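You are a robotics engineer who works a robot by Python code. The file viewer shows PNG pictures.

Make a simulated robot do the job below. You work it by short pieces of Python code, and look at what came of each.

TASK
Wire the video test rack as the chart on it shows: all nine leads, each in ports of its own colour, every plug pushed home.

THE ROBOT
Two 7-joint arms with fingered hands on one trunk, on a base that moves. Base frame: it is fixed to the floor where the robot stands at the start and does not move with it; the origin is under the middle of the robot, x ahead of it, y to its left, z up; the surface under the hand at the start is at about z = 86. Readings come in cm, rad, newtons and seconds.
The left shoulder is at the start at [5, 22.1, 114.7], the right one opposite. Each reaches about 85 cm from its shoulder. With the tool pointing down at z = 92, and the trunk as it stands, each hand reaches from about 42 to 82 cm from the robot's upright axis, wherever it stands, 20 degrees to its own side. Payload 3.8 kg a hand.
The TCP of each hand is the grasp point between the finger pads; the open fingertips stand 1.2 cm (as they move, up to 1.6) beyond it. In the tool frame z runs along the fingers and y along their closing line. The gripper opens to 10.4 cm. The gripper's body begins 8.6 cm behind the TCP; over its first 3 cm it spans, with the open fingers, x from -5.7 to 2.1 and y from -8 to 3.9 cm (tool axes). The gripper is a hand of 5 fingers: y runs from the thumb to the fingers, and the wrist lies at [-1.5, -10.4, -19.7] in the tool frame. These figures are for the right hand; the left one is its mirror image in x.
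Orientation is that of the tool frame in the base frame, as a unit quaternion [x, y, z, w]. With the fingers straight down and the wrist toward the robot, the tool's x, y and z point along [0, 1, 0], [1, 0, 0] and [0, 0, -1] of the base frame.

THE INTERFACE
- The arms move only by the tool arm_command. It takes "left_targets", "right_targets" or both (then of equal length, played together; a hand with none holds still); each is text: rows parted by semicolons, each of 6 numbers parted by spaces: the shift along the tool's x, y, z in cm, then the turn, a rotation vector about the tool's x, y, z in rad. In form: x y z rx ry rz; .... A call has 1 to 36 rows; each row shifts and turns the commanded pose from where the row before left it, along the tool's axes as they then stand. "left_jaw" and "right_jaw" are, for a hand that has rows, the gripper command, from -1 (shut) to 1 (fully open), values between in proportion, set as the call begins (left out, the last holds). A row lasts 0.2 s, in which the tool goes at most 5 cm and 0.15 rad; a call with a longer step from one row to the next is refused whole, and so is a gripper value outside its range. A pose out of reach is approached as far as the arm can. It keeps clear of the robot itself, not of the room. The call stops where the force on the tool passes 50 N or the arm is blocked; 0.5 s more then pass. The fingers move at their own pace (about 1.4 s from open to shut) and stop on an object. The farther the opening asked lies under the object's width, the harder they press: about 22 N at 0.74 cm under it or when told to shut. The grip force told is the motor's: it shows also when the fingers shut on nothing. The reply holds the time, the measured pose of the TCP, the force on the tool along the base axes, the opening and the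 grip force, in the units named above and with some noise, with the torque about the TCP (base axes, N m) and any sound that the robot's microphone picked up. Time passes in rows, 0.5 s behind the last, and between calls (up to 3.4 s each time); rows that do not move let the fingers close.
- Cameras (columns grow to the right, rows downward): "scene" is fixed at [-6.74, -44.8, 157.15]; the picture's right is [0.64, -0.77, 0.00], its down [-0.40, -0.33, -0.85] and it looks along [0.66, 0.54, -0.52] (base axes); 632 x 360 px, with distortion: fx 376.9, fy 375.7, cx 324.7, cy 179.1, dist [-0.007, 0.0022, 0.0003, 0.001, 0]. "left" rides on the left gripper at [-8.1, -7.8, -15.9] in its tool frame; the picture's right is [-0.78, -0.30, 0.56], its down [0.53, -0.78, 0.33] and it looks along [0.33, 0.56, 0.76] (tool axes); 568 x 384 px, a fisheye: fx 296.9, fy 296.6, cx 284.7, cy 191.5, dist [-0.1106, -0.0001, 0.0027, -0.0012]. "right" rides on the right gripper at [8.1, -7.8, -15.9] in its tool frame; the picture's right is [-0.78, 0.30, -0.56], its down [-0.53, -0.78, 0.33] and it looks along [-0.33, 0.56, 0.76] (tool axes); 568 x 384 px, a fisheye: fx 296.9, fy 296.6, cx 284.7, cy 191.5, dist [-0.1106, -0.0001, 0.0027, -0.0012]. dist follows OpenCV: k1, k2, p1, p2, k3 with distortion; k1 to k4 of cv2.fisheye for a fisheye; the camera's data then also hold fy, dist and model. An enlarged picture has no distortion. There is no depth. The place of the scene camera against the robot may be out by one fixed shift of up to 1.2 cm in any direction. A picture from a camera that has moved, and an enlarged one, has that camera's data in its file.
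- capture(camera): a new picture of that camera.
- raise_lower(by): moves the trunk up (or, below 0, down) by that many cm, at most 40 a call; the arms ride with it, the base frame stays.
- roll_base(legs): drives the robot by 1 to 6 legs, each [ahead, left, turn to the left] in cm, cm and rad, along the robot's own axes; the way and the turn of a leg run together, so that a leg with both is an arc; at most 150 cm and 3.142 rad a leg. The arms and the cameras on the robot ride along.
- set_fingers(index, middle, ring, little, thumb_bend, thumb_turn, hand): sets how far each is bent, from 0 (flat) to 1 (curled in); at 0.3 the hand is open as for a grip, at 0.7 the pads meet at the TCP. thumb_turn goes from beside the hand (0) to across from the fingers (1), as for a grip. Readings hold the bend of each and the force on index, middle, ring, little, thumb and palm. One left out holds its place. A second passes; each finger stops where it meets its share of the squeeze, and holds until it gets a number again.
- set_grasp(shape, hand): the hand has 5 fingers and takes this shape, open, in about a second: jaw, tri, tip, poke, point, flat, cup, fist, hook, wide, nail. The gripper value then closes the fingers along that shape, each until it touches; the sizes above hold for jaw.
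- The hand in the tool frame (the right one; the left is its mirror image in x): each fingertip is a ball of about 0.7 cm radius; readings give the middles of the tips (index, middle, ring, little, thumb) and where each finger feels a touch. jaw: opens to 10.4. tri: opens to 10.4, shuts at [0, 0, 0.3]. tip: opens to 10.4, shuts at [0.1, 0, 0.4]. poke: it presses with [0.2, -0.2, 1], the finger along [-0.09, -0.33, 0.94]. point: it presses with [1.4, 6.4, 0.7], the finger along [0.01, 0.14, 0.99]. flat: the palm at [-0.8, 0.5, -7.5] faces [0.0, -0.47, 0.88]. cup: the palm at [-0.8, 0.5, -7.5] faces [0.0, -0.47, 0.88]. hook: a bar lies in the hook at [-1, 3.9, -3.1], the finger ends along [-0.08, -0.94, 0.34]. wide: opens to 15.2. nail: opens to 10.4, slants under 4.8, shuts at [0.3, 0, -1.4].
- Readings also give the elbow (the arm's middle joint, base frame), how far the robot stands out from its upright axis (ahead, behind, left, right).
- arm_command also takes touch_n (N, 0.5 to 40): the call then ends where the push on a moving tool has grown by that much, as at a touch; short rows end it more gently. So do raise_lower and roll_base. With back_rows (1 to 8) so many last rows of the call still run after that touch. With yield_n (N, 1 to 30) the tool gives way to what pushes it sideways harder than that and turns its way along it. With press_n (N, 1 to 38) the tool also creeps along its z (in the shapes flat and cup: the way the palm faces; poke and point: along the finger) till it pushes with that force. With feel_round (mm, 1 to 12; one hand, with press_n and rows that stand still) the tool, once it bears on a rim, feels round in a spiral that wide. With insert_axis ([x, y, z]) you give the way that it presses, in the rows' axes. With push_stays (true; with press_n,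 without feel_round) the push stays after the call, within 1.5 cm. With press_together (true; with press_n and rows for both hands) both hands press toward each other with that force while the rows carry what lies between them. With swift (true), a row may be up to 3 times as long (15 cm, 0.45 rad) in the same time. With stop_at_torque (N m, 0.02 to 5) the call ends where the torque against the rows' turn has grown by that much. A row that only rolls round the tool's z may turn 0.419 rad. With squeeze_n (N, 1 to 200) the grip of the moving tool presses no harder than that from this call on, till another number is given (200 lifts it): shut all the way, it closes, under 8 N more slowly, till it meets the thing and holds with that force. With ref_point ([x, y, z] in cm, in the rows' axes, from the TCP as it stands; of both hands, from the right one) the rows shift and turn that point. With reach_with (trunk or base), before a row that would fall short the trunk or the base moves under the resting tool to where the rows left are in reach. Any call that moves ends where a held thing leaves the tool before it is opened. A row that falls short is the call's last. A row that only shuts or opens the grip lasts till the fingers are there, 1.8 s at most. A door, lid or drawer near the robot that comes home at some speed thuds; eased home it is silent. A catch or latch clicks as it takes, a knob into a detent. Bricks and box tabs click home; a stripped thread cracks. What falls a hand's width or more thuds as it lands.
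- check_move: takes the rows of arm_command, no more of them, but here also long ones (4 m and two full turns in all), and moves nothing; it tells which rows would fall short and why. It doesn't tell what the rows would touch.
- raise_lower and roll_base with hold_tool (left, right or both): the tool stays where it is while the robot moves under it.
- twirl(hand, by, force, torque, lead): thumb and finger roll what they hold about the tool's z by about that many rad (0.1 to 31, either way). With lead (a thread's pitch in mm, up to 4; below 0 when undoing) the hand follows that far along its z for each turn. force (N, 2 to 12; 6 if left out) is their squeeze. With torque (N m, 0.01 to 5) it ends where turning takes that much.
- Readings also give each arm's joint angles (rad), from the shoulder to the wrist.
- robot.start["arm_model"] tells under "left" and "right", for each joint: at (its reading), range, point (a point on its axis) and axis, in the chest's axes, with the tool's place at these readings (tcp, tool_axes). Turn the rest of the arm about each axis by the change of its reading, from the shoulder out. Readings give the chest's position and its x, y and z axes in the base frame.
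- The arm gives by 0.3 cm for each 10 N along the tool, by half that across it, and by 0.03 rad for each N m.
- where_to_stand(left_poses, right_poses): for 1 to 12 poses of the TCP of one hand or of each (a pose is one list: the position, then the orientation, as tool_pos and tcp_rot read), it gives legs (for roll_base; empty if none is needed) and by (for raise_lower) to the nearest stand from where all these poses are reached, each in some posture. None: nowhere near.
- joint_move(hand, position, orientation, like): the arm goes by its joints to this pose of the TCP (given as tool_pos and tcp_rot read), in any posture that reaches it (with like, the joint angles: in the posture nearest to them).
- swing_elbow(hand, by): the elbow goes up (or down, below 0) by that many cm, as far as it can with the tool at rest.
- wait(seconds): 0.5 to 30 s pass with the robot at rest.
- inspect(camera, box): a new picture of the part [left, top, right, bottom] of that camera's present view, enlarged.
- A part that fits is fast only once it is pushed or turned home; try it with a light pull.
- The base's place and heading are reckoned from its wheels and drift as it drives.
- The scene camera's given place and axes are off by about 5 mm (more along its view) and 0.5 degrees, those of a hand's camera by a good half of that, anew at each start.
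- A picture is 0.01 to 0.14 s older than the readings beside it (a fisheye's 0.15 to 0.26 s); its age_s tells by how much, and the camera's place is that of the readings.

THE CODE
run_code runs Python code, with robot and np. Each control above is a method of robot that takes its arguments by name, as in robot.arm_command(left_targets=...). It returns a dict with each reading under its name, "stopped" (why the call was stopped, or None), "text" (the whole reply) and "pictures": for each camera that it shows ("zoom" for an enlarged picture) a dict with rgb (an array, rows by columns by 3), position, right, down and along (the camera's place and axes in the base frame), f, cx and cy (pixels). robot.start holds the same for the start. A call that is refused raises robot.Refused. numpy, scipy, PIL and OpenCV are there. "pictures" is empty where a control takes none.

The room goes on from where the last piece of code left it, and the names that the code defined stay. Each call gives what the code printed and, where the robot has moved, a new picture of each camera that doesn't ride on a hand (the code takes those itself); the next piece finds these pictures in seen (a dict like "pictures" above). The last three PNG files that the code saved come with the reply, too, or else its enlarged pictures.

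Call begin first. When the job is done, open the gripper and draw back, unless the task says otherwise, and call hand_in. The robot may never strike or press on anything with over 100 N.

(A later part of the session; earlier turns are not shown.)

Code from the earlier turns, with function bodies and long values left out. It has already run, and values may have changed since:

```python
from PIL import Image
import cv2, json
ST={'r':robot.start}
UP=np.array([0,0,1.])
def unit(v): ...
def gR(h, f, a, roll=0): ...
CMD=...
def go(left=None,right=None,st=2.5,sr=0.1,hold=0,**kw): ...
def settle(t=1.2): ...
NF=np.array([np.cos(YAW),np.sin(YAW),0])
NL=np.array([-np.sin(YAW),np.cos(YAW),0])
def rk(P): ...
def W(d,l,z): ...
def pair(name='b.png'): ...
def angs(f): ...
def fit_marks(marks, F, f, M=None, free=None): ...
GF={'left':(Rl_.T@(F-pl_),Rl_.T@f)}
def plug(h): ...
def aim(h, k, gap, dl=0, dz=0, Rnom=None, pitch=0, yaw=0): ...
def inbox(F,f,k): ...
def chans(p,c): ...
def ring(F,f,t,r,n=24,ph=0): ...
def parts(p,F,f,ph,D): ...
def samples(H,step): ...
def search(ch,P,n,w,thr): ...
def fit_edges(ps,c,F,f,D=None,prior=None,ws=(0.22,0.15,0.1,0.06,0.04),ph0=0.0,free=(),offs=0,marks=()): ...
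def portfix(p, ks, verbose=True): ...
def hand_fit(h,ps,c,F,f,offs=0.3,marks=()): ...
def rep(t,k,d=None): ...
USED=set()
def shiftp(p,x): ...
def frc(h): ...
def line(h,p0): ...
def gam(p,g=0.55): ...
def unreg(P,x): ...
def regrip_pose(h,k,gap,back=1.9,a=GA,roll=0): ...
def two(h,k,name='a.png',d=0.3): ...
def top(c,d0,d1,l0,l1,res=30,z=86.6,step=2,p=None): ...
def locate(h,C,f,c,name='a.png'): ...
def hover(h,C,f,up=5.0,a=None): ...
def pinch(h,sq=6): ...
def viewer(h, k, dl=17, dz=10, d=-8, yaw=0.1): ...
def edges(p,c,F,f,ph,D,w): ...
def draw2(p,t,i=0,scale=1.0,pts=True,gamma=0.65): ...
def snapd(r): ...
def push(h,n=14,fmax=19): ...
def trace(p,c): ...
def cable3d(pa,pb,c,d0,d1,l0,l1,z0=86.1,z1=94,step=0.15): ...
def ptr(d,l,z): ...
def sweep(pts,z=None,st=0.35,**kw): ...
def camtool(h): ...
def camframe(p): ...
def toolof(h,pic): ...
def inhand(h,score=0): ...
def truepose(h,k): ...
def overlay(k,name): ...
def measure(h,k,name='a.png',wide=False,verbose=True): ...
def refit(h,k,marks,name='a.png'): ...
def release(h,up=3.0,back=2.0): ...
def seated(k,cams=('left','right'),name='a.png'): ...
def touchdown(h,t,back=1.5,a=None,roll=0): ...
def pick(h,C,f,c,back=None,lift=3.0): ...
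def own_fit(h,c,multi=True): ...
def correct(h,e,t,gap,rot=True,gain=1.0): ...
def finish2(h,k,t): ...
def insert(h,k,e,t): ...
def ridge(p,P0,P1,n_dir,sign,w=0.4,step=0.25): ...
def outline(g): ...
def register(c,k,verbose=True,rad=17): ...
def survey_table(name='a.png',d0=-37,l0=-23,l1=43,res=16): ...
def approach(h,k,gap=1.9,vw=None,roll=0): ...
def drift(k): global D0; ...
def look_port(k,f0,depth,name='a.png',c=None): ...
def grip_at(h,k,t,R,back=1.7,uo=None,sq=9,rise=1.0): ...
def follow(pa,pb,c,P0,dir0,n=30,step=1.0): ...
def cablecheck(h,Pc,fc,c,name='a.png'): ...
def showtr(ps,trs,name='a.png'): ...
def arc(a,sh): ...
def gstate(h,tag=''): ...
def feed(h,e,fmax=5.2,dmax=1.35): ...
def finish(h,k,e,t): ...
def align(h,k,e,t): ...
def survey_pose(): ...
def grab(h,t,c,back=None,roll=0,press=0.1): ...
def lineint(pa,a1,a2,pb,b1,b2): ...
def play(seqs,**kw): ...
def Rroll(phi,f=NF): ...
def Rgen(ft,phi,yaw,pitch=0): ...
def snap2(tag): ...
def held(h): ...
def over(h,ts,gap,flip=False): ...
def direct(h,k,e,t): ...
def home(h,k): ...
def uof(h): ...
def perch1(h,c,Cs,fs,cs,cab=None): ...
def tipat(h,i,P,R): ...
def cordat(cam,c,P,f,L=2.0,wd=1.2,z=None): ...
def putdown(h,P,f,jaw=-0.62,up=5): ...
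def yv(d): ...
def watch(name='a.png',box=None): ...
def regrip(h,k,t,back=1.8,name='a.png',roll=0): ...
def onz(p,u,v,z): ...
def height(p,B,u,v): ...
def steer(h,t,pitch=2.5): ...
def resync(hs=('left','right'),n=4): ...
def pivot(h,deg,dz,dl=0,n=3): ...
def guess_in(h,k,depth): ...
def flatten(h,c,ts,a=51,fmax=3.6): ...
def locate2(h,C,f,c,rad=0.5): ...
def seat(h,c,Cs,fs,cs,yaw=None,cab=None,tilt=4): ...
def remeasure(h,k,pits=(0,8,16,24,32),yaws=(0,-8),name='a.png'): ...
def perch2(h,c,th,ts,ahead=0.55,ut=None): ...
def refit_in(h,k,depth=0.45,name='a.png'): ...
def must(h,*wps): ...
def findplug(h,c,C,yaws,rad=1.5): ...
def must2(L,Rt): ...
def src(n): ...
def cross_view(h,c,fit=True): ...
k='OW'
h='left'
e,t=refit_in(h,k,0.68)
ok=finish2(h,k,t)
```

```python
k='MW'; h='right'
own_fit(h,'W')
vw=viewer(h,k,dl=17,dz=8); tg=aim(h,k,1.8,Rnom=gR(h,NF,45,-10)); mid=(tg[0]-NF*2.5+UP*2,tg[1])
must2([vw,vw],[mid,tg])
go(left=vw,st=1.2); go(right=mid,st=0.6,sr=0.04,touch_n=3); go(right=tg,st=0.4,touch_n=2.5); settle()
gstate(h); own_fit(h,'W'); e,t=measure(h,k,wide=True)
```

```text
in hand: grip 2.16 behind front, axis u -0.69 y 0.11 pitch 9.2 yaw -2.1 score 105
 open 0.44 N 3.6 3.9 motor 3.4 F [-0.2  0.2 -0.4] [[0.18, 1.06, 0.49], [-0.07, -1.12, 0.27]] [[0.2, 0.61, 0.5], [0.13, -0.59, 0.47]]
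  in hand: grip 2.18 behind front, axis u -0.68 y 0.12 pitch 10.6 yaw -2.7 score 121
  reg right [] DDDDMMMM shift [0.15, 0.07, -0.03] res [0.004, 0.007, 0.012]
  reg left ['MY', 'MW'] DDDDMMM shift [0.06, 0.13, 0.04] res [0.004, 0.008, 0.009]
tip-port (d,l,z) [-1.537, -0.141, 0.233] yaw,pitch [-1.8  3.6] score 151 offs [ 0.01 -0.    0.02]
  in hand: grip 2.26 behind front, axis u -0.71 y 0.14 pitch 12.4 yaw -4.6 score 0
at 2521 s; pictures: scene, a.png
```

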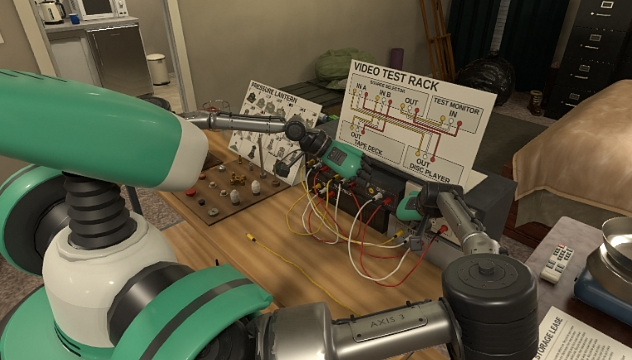

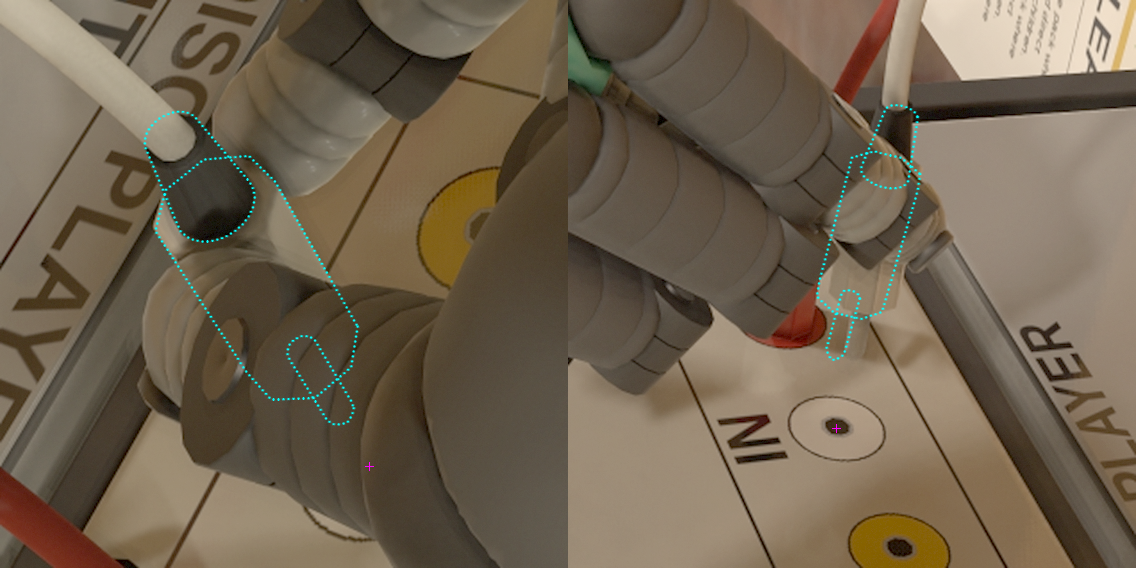

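```python
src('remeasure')
ps,t0,xo=ST['m']; p,R=ST['true']; res=[]
Mg=t0['F']-t0['f']*2.26
for pt in (-10,-6,-2,2):
    for yw in (-6,-1,4):
        for back in (2.0,2.25):
            g=unit(NF+UP*np.tan(np.radians(pt))+NL*np.tan(np.radians(yw)))
            t=fit_edges(ps,'W',Mg+UP*0.1+g*back,g,offs=2.0,ws=(0.18,0.12,0.07,0.04)); res.append(t)
res.sort(key=lambda t:-t['score'])
for t in res[:6]: rep(t,k)
t=res[0]; e=rep(t,k); GF[h]=(R.T@(t['F']-p),R.T@t['f']); inhand(h); ST['m']=(ps,t,xo); overlay(k,'a.png')
im=ps[1]['rgb'].astype(float); im=((im-np.percentile(im,2))/(np.percentile(im,99.5)-np.percentile(im,2))).clip(0,1); Image.fromarray((im*255).astype(np.uint8)).resize((900,900)).save('b.png')
```

```text
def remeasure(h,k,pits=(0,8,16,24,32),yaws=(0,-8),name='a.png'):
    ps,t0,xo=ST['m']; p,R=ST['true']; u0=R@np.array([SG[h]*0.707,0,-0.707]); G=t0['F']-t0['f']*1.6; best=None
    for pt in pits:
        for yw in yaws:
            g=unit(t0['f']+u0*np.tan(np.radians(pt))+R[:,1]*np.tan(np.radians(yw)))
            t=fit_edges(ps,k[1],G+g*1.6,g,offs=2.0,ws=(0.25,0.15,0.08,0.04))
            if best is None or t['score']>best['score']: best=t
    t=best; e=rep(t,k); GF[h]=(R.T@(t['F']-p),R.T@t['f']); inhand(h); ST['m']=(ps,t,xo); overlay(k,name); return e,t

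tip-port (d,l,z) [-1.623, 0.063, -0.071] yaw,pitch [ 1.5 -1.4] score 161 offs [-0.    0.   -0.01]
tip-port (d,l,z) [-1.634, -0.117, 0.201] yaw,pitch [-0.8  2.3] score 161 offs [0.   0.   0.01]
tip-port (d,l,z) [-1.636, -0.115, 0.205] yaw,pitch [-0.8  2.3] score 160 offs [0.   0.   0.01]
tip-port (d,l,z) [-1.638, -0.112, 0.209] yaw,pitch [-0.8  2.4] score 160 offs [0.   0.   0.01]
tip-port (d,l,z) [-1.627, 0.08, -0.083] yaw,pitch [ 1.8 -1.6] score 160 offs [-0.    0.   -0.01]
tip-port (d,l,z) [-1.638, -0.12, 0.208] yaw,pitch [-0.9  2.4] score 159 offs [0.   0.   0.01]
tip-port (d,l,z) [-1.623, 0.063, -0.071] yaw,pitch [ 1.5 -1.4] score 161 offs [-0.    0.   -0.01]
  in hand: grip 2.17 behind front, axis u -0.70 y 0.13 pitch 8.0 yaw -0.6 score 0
at 2521 s; pictures: a.png, b.png
```

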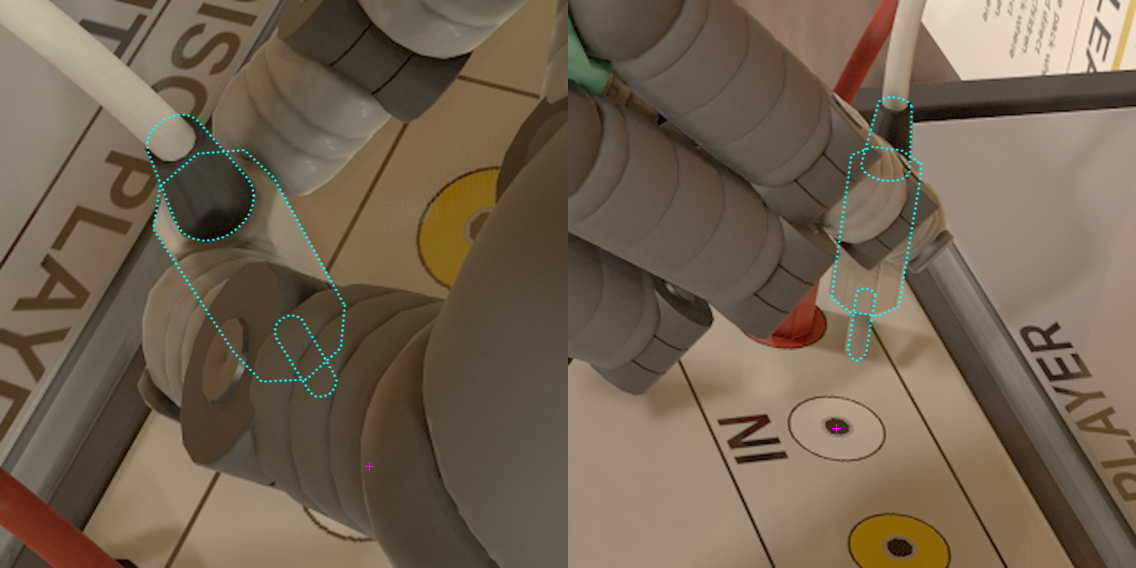

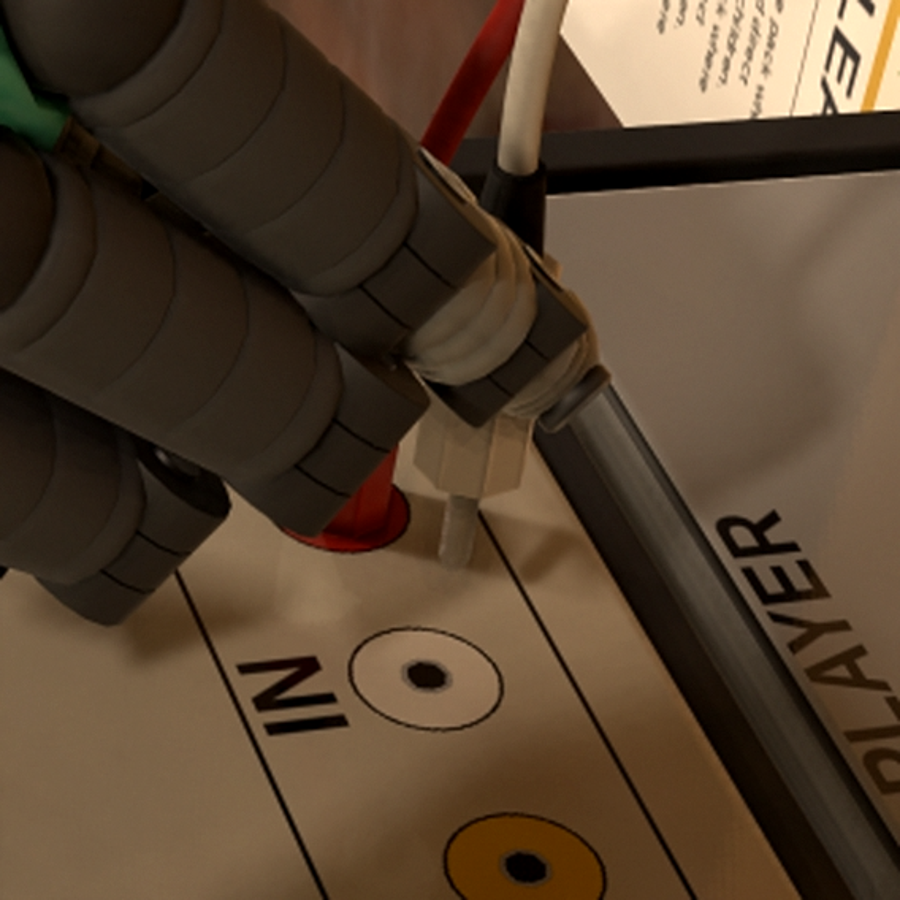

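```python
def contrast(name='b.png'):
    ps=ST['m'][0]; out=[]
    for z in ps:
        im=z['rgb'].astype(float); lo,hi=np.percentile(im,2),np.percentile(im,99); im=((im-lo)/(hi-lo)).clip(0,1)**0.8
        out.append(cv2.resize((im*255).astype(np.uint8),(700,700),interpolation=cv2.INTER_CUBIC))
    Image.fromarray(np.hstack(out)).save(name)
correct(h,e,t,0.7); e,t=measure(h,k,verbose=False)
correct(h,e,t,0.3,False,0.7); e,t=measure(h,k,verbose=False); contrast(); gstate(h)
```

```text
tip-port (d,l,z) [-0.67, 0.048, 0.1] yaw,pitch [ 1.1 -0.9] score 186 offs [0. 0. 0.]
  in hand: grip 2.19 behind front, axis u -0.71 y 0.14 pitch 8.4 yaw -0.9 score 0
tip-port (d,l,z) [-0.307, 0.132, 0.051] yaw,pitch [ 1.4 -1. ] score 189 offs [0. 0. 0.]
  in hand: grip 2.19 behind front, axis u -0.71 y 0.14 pitch 8.4 yaw -0.6 score 0
 open 0.44 N 3.6 3.8 motor 3.1 F [ 0.3 -0.1 -0. ] [[0.18, 1.06, 0.49], [-0.07, -1.12, 0.27]] [[0.28, 0.59, 0.63], [0.12, -0.56, 0.52]]
at 2525 s; pictures: scene, a.png, b.png
```

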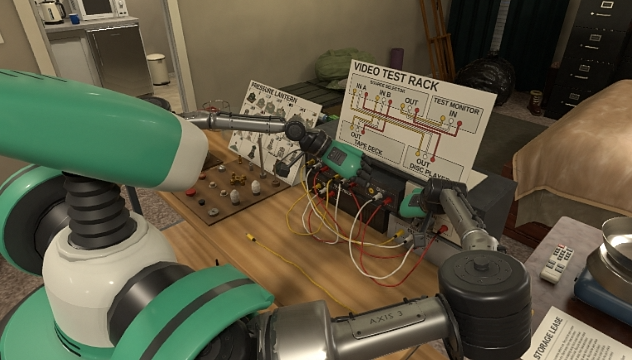

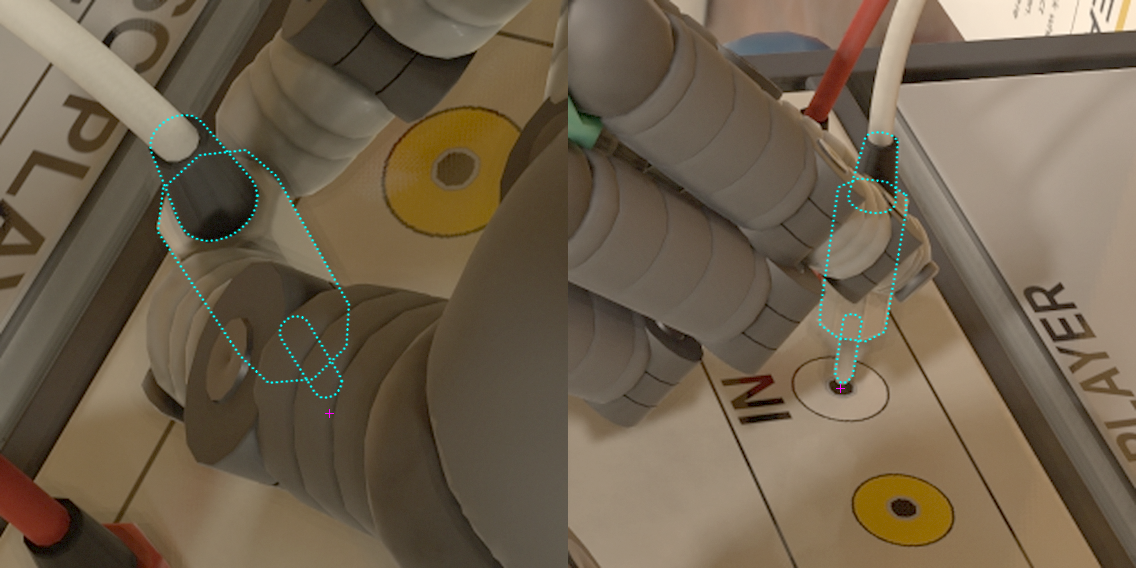

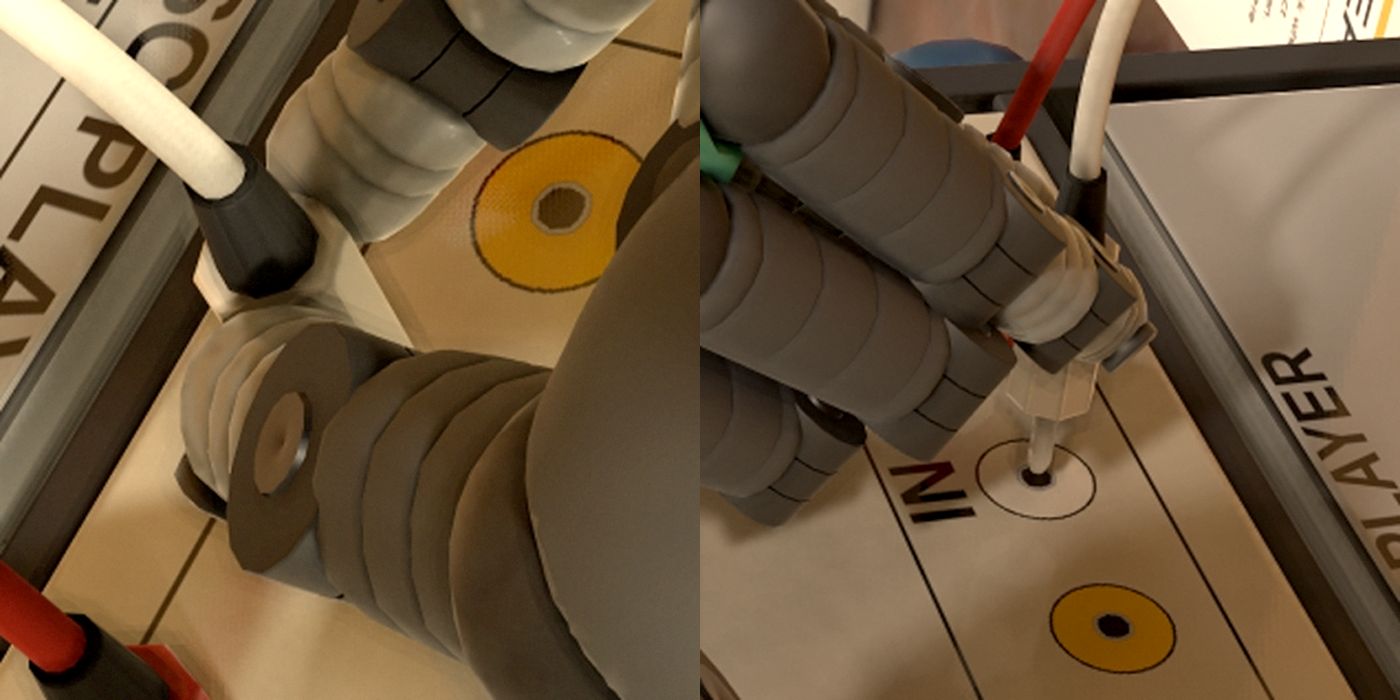

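```python
go(right=(None,None),right_jaw=-1,squeeze_n=7)
ok=feed(h,e,fmax=4.6); print(ok); e,t=measure(h,k,verbose=False); contrast(); gstate(h)
```

```text
cmd depth -0.01 F [-0.4 -0.3  0.3] (3.5, 3.6) 0.44 
  cmd depth 0.16 F [ 0.1  0.4 -0.2] (3.6, 3.7) 0.44 
  cmd depth 0.33 F [-1.  -0.3 -0. ] (3.7, 3.8) 0.45 
  cmd depth 0.50 F [-2.6 -0.  -0.5] (3.9, 3.8) 0.45 
  cmd depth 0.67 F [-3.3 -0.   0.2] (6.7, 7.6) 0.44 
  cmd depth 0.84 F [-2.7  0.   0.1] (6.8, 7.7) 0.42 
  cmd depth 1.01 F [-3.6 -0.3 -0.2] (6.9, 7.5) 0.42 
  cmd depth 1.18 F [-5.1 -0.1 -0.2] (7.5, 7.7) 0.52 
True
tip-port (d,l,z) [0.692, 0.063, 0.014] yaw,pitch [ 1.5 -1.5] score 209 offs [0.   0.   0.01]
  in hand: grip 2.02 behind front, axis u -0.74 y 0.10 pitch 7.9 yaw -0.6 score 0
 open 0.52 N 7.5 7.7 motor 6.7 F [-5.1  0.2  0. ] [[0.08, 1.04, 0.42], [0.05, -1.12, 0.4]] [[0.26, 0.59, 0.44], [0.15, -0.6, 0.42]]
at 2535 s; pictures: scene, a.png, b.png
```

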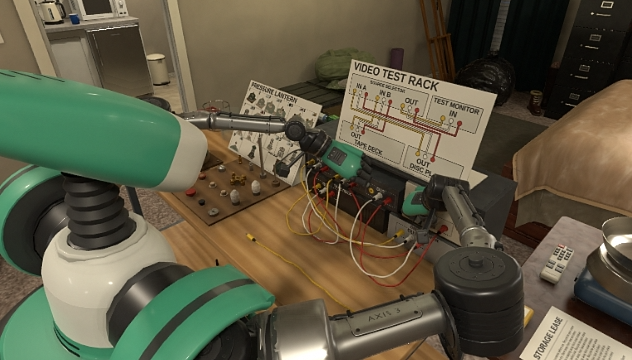

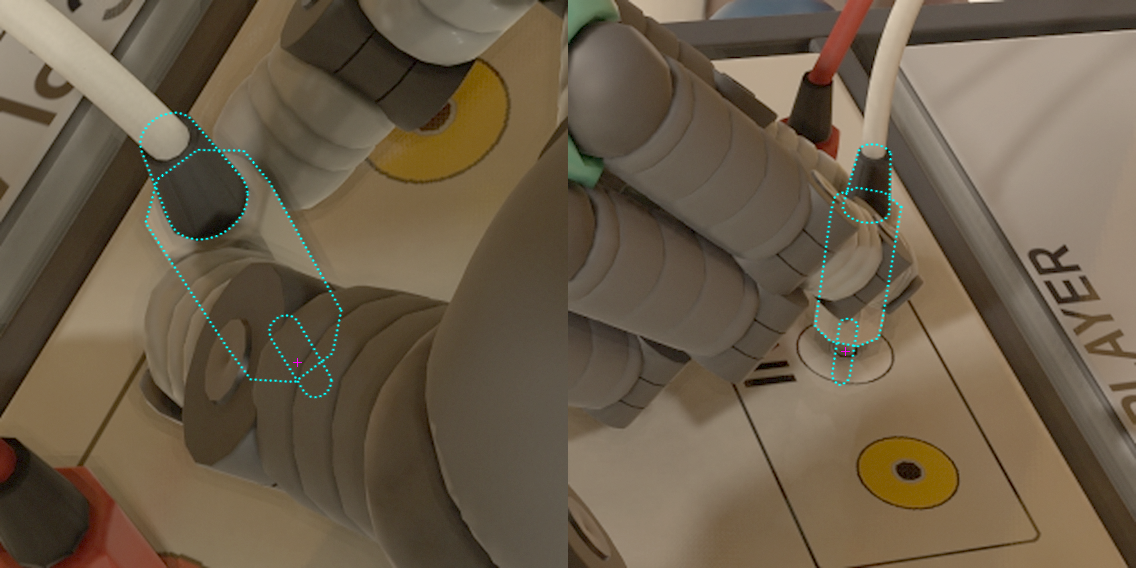

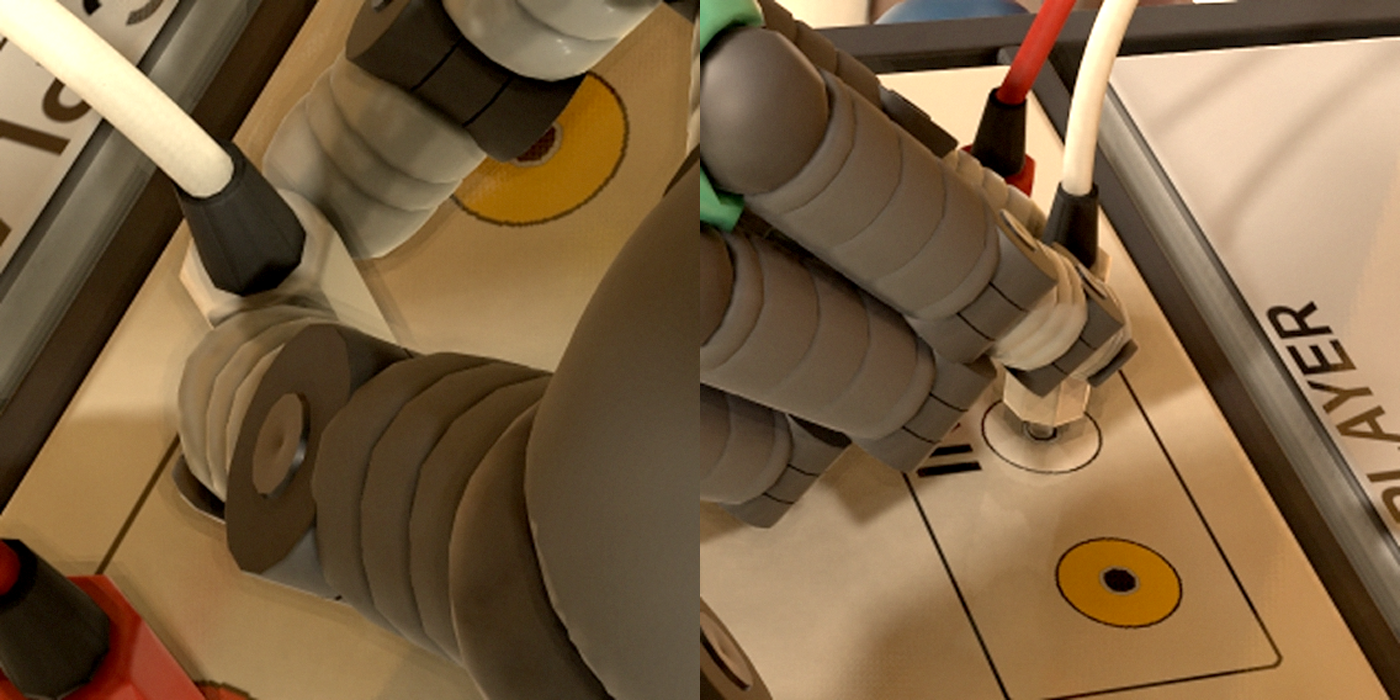

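```python
def finish3(h,k,t,roll=0):
    t2=regrip(h,k,t,roll=roll)
    if t2 is None: return False
    ok=push(h)
    if not ok: two(h,k,'a.png',0.2); print('no snap'); return False
    for i in range(2):
        if frc(h)[0]>-15: go(**{h:(CMD[h][0]+NF*0.15,None)},st=0.08,hold=2); print('  last',frc(h))
    release(h); seated(k); return True
USED.add(k); print(finish3(h,k,t,roll=-9))
```

```text
tip-port (d,l,z) [0.7, 0.056, -0.003] yaw,pitch [1.9 0.3] score 197 offs [-0.    0.   -0.01]
  in hand: grip 1.81 behind front, axis u -0.86 y 0.23 pitch 0.6 yaw 1.5 score 0
  shift [ 0.01  0.06 -0.5 ]
  shift [-0.07 -0.14  0.02]
  shift [ 0.01 -0.    0.01]
  grip 17.0 16.8 0.51 [0.9 0.  0.2]
  moved [ 0.1   0.18 -0.02] F [-3.8  0.4 -0.1] 17.8 17.5 0.52 
  moved [0.13 0.14 0.1 ] F [-5.9  0.9  0.1] 18.3 17.6 0.52 
  moved [0.25 0.25 0.06] F [-9.3  0.2  0.2] 18.2 18.2 0.52 
  moved [0.3  0.24 0.01] F [-11.9   0.5   1.2] 17.6 18.1 0.49 
  moved [0.47 0.14 0.12] F [-12.2   1.2   0.5] 19.7 18.7 0.59 
  moved [0.77 0.22 0.13] F [-9.3  1.6  0.2] 19.9 18.0 0.65 SNAP
  moved [0.82 0.25 0.12] F [-10.5   0.7   0.1] 19.4 18.8 0.63 
  moved [0.82 0.19 0.08] F [-12.6  -0.1  -0.2] 18.6 19.4 0.66 
  last [-14.7  -1.5   0.2]
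  last [-17.6  -2.1  -0. ]
released [-6.   0.3  0.1] [-0.5  0.1  0.1] 1.69
MW SEAT gap (d,l,z) [-0.04, -0.0, 0.02] [-0.4  0.2] 260
True
at 2563 s; pictures: scene, a.png
```

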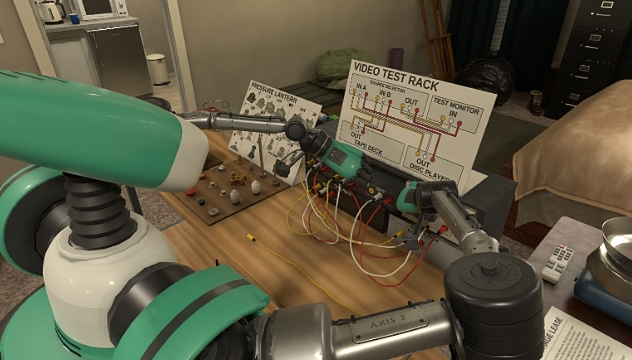

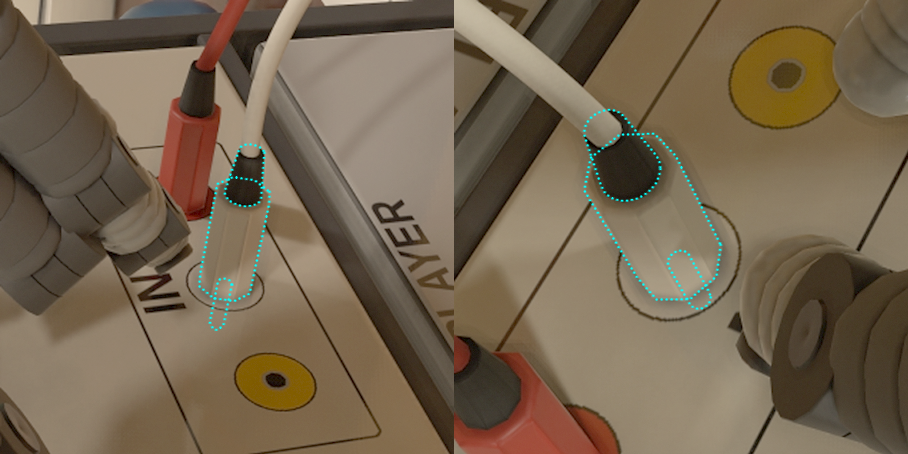

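```python
go(left=(W(-11,10,110),None),right=(W(-8,-11,107),None))
survey_pose(); survey_table('a.png'); pair('b.png')
```

```text
at 2568 s; pictures: scene, a.png, b.png
```

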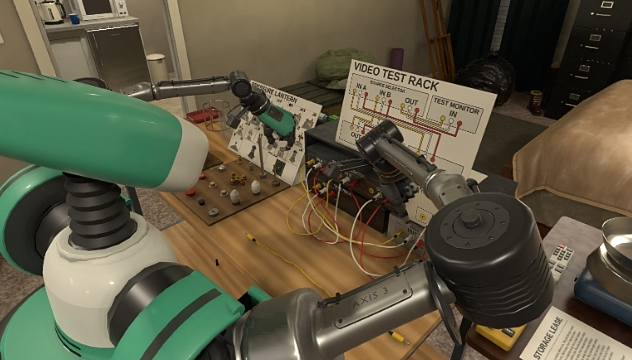

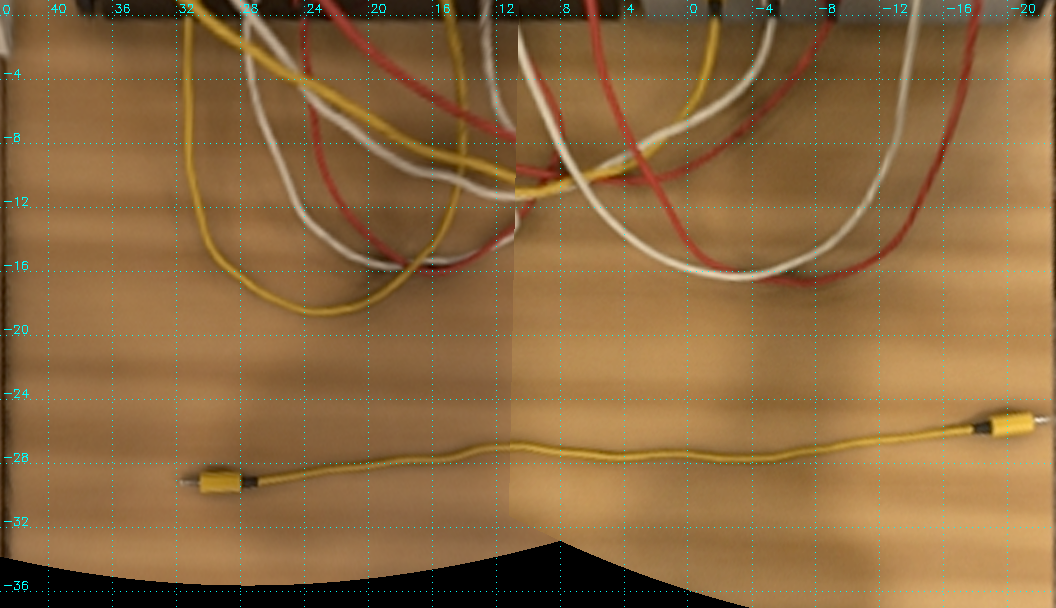

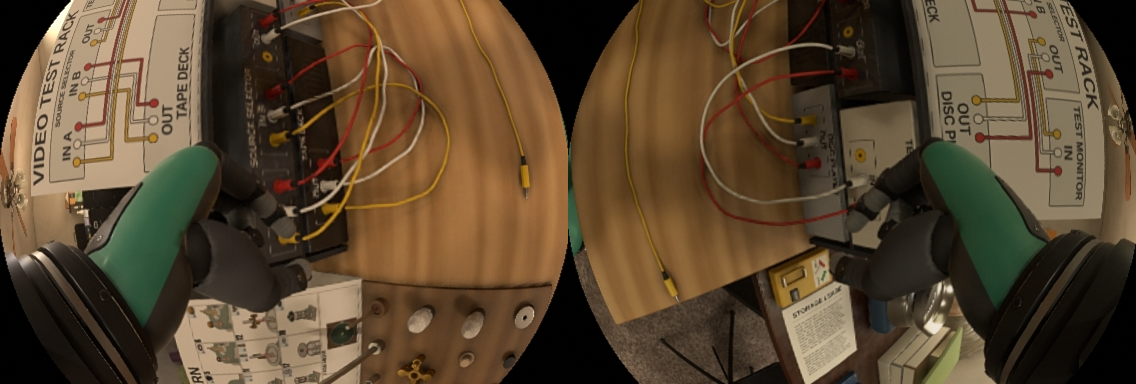

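```python
CL,fL=W(-29.1,29.3,86.7),yv(90)
hl=hover('left',CL,fL); ml=(hl[0]+UP*7+NF*3,hl[1]); must('left',ml,hl,(hl[0]-UP*5,hl[1]))
go(left=ml,left_jaw=-0.62,squeeze_n=200); go(left=hl,st=1.5,hold=1); settle()
tL=locate2('left',CL,fL,'Y')
if tL['score']>120:
    grab('left',tL,'Y',back=1.7); print(uof('left'))
    Image.fromarray(np.hstack([ST['loc_left'],ST['own']])).save('a.png')
else: Image.fromarray(ST['loc_left']).save('a.png')
```

```text
left plug at [-29.14  29.48  86.55] yaw 90.4 score 176
STOPPED: stopped in row 9 (left hand): the force on the tool changed by as much as was asked; the commanded po
left down: z 87.09 off [0.01 0.1 ] [ 0.2 -0.7  1.3]
pressed open 2.0 N 1.4 2.2 motor 0.1 F [ 0.6 -0.2  2.8] [[-0.06, 1.84, 0.44], [0.12, -1.77, 0.32]] [[-0.3, 1.95, 1.21], [-0.3, -1.97, 1.17]]
left pinch open 0.47 ff 10.8 6.3 F [ 1.1 -0.1  4.5] z 87.09 [[-0.04, 1.24, 0.44], [0.0, -0.99, 0.32]] [[-0.18, 1.01, 0.87], [-0.06, -0.48, 0.41]]
lifted open 0.67 N 3.9 3.8 motor 3.5 F [ 0.1 -0.3  0.1] [[0.01, 1.13, 0.35], [0.04, -1.08, 0.3]] [[-0.04, 0.72, 0.5], [-0.11, -0.62, 0.3]]
  in hand: grip 1.37 behind front, axis u -0.54 y 0.01 pitch 1.3 yaw -2.1 score 116
(np.float64(-0.543043512034233), np.float64(1.371735905903749))
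at 2586 s; pictures: scene, a.png
```

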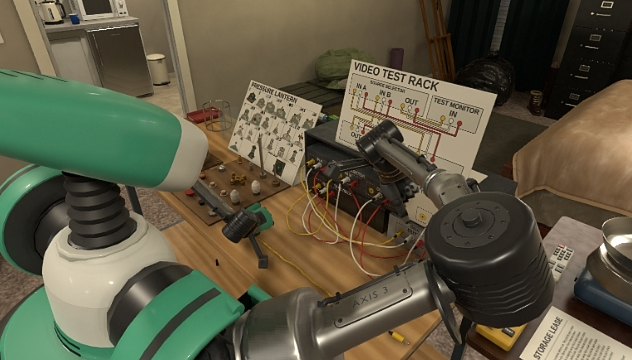

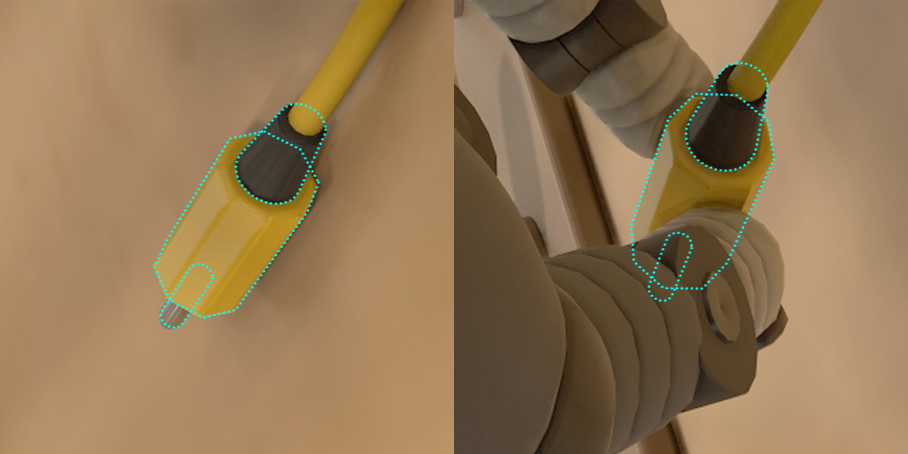

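```python
p,R=CMD['left']; tg=(p+NL*4.2+NF*0.5,R); must('left',tg)
go(left=tg,st=0.35,touch_n=2.5); gstate('left')
CR,fR=W(-25.7,-16.5,86.8),yv(-84)
hr=hover('right',CR,fR); mr=(hr[0]+UP*6+NF*4,hr[1]); must('right',mr,hr,(hr[0]-UP*5,hr[1]))
go(right=mr,right_jaw=-0.62,squeeze_n=200); go(right=hr,st=1.5,hold=1); settle()
tR=findplug('right','Y',CR,(-78,-86,-94))
own_fit('left','Y'); gstate('left')
Image.fromarray(np.hstack([ST['own'],ST['loc_right']])).save('a.png'); pair('b.png')
```

```text
open 0.69 N 3.9 4.0 motor 3.1 F [-0.2 -0.2 -0.6] [[0.01, 1.13, 0.35], [0.04, -1.08, 0.3]] [[-0.12, 0.73, 0.46], [-0.07, -0.52, 0.41]]
coarse [-26.17 -15.81  86.8 ] [-84.5   0. ] 0.50187265917603
right plug at [-26.01 -15.83  86.8 ] yaw -84.5 score 160
  in hand: grip 1.35 behind front, axis u -0.54 y 0.01 pitch 1.5 yaw -1.6 score 116
 open 0.69 N 3.9 4.0 motor 3.2 F [-0.1  0.  -0.3] [[0.01, 1.13, 0.35], [0.04, -1.08, 0.3]] [[-0.11, 0.73, 0.48], [-0.13, -0.63, 0.38]]
at 2594 s; pictures: scene, a.png, b.png
```

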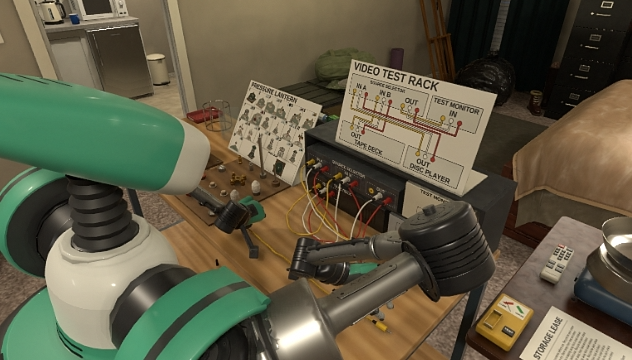

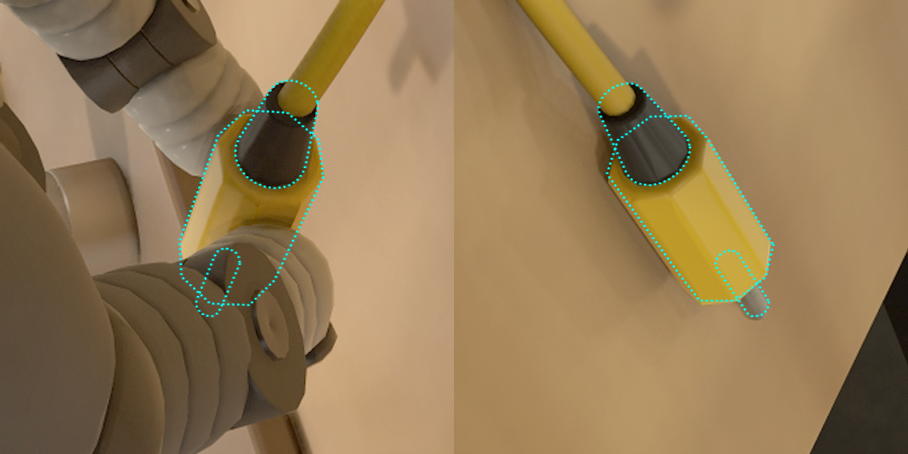

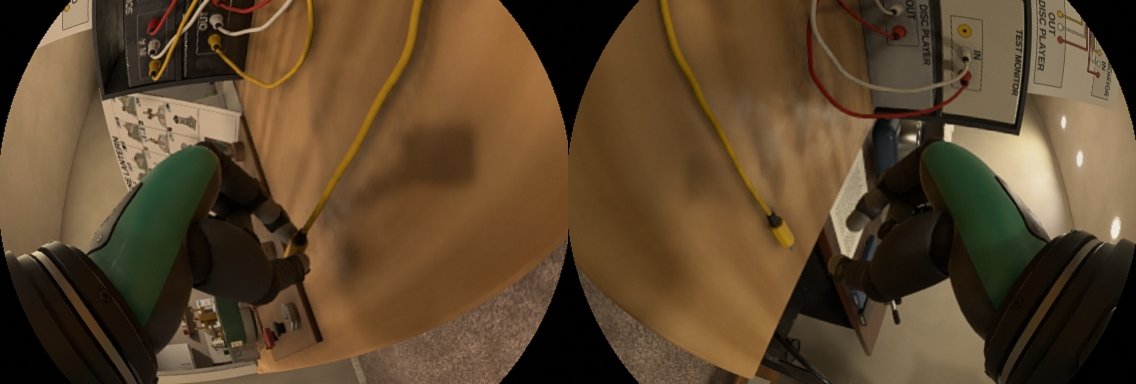

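```python
p,R=CMD['left']; go(left=(p-NL*1.0,R),st=0.35); settle(0.8)
tR=findplug('right','Y',tR['C'],(-78,-86,-94))
if tR['score']>120:
    grab('right',tR,'Y',back=1.45); print(uof('right')); gstate('left')
    Image.fromarray(np.hstack([ST['loc_right'],ST['own']])).save('a.png')
else: Image.fromarray(ST['loc_right']).save('a.png')
```

```text
coarse [-26.06 -16.59  86.8 ] [-86.2   0. ] 0.6935483870967742
right plug at [-25.94 -16.63  86.8 ] yaw -86.9 score 145
STOPPED: stopped in row 12 (right hand): the force on the tool changed by as much as was asked; the commanded 
right down: z 87.08 off [-0.07  0.16] [-0.4 -0.  -0.5]
pressed open 1.86 N 1.2 1.9 motor 0.0 F [0.6 0.7 3. ] [[0.01, 1.73, 0.44], [-0.06, -1.84, 0.29]] [[0.3, 1.9, 1.33], [0.3, -2.06, 1.27]]
right pinch open 0.37 ff 12.9 7.1 F [1.3 0.4 5.1] z 87.13 [[-0.07, 1.18, 0.52], [-0.05, -1.04, 0.26]] [[0.23, 1.01, 0.89], [0.11, -0.49, 0.42]]
lifted open 0.12 N 4.5 4.6 motor 3.1 F [-0.3  0.1 -0.2] [[0.11, 1.12, 0.46], [0.03, -1.12, 0.4]] [[0.09, 0.64, 0.59], [0.13, -0.64, 0.49]]
  in hand: grip 1.94 behind front, axis u -0.68 y 0.13 pitch 0.4 yaw -0.8 score 102
(np.float64(-0.6759898162240807), np.float64(1.9361933126302064))
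 open 0.69 N 3.9 3.9 motor 3.2 F [ 0.3 -0.2 -0.4] [[0.01, 1.13, 0.35], [0.04, -1.08, 0.3]] [[-0.17, 0.72, 0.4], [-0.06, -0.57, 0.39]]
at 2609 s; pictures: scene, a.png
```

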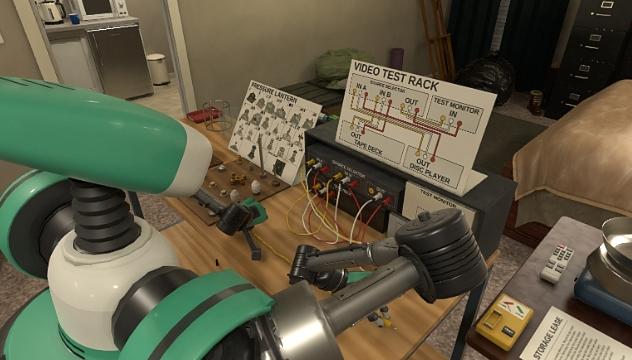

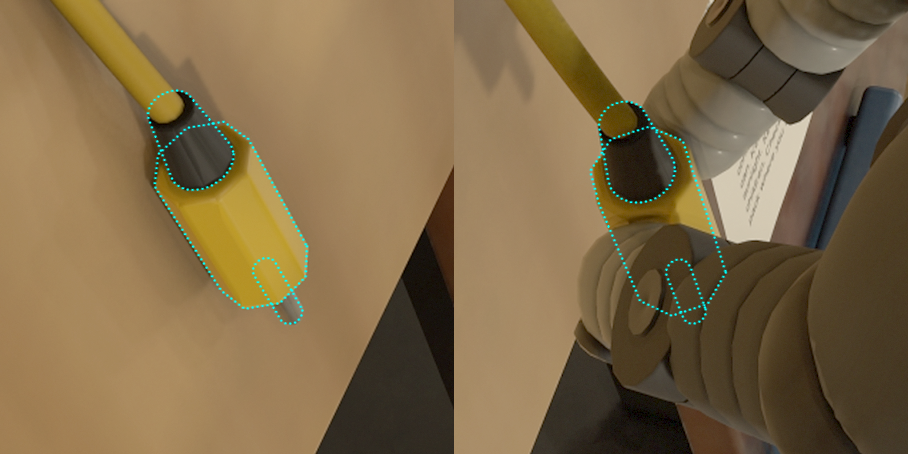

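```python
L1=(W(-27,28,95),gR('left',yv(80),45)); L2=(W(-22,21,101),gR('left',yv(45),45)); L3=(W(-12,11,104),gR('left',yv(3),45))
R1=(W(-24,-14,94.5),gR('right',yv(-78),45)); R2=(W(-20,-13,101),gR('right',yv(-45),45)); R3=(W(-12,-9,106),gR('right',yv(-3),45))
must2([L1,L2,L3],[R1,R2,R3])
for a,b in ((L1,R1),(L2,R2),(L3,R3)):
    r=go(left=a,right=b,st=0.6,sr=0.035,touch_n=3); gstate('left'); gstate('right')
    if r['stopped'] or min(r['left_finger forces'][0],r['right_finger forces'][0])<2: break
settle()
own_fit('left','Y'); a=ST['own']; own_fit('right','Y'); Image.fromarray(np.hstack([a,ST['own']])).save('a.png'); pair('b.png')
```

```text
open 0.69 N 3.9 3.9 motor 3.2 F [-0.2 -0.8  0.9] [[0.01, 1.13, 0.35], [0.04, -1.08, 0.3]] [[-0.12, 0.7, 0.43], [-0.1, -0.57, 0.41]]
 open 0.12 N 4.6 4.6 motor 3.2 F [-0.5  0.3  0.1] [[0.11, 1.12, 0.46], [0.03, -1.12, 0.4]] [[0.12, 0.59, 0.59], [0.05, -0.57, 0.5]]
 open 0.62 N 3.9 3.9 motor 3.0 F [-0.1  0.5 -1. ] [[-0.09, 1.17, 0.48], [-0.1, -1.08, 0.34]] [[-0.12, 0.69, 0.49], [-0.15, -0.42, 0.37]]
 open 0.3 N 4.9 4.8 motor 3.0 F [0.2 0.  0.2] [[0.11, 1.12, 0.46], [0.07, -1.07, 0.3]] [[0.13, 0.6, 0.52], [0.09, -0.58, 0.47]]
 open 0.55 N 3.8 3.8 motor 3.1 F [0.4 0.4 0. ] [[-0.09, 1.17, 0.48], [0.04, -1.09, 0.28]] [[-0.12, 0.7, 0.5], [-0.17, -0.52, 0.36]]
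 open 0.3 N 4.5 4.6 motor 3.5 F [0.2 0.5 1.3] [[0.11, 1.12, 0.46], [0.11, -1.11, 0.31]] [[0.14, 0.57, 0.49], [0.12, -0.59, 0.42]]
  in hand: grip 1.42 behind front, axis u -0.56 y 0.02 pitch 8.3 yaw -2.8 score 124
  in hand: grip 1.89 behind front, axis u -0.63 y 0.13 pitch 3.6 yaw -0.1 score 121
at 2625 s; pictures: scene, a.png, b.png
```

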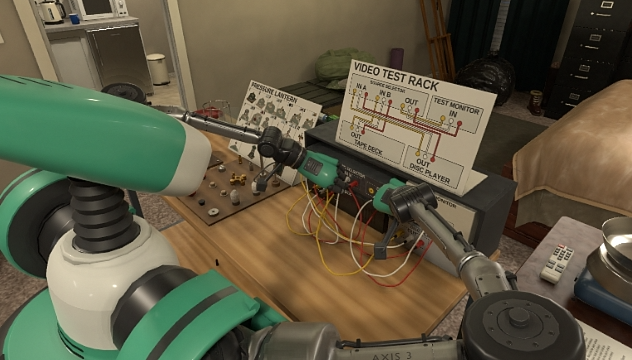

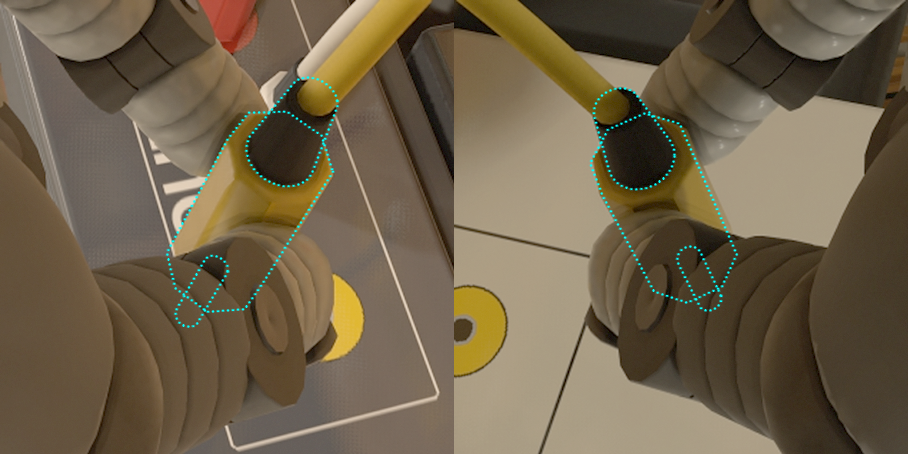

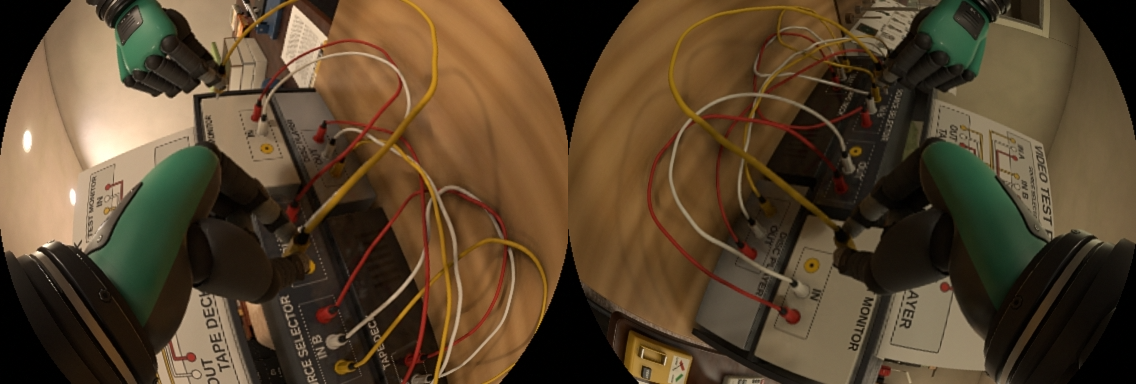

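```python
k='OY'; h='left'
vw=viewer(h,k,dl=17,dz=8); tg=aim(h,k,1.8); mid=(tg[0]-NF*3+UP*1.8,tg[1])
must2([mid,tg],[vw,vw])
go(left=mid,right=vw,st=0.6,sr=0.04,touch_n=3); go(left=tg,st=0.4,touch_n=2.5); settle()
gstate('left'); gstate('right'); own_fit(h,'Y'); e,t=measure(h,k,wide=True)
```

```text
open 0.59 N 4.0 3.8 motor 2.9 F [ 0.   0.2 -0.2] [[-0.09, 1.17, 0.48], [0.04, -1.09, 0.28]] [[-0.15, 0.72, 0.56], [-0.14, -0.52, 0.47]]
 open 0.32 N 4.4 4.4 motor 2.8 F [-0.1 -0.2  0. ] [[0.11, 1.12, 0.46], [0.07, -1.1, 0.37]] [[0.04, 0.57, 0.51], [0.12, -0.59, 0.38]]
  in hand: grip 1.46 behind front, axis u -0.58 y 0.02 pitch 8.6 yaw -3.6 score 115
  reg left [] BBBODDDD shift [0.0, 0.11, -0.09] res [0.004, 0.008, 0.009]
  reg right ['OY'] BBOOOODDDD shift [0.11, 0.12, -0.07] res [0.003, 0.012, 0.048]
tip-port (d,l,z) [-1.539, 0.273, -0.111] yaw,pitch [-1.2 -1.9] score 241 offs [0.01 0.   0.01]
  in hand: grip 1.55 behind front, axis u -0.66 y 0.11 pitch 6.4 yaw -1.1 score 0
at 2631 s; pictures: scene, a.png
```

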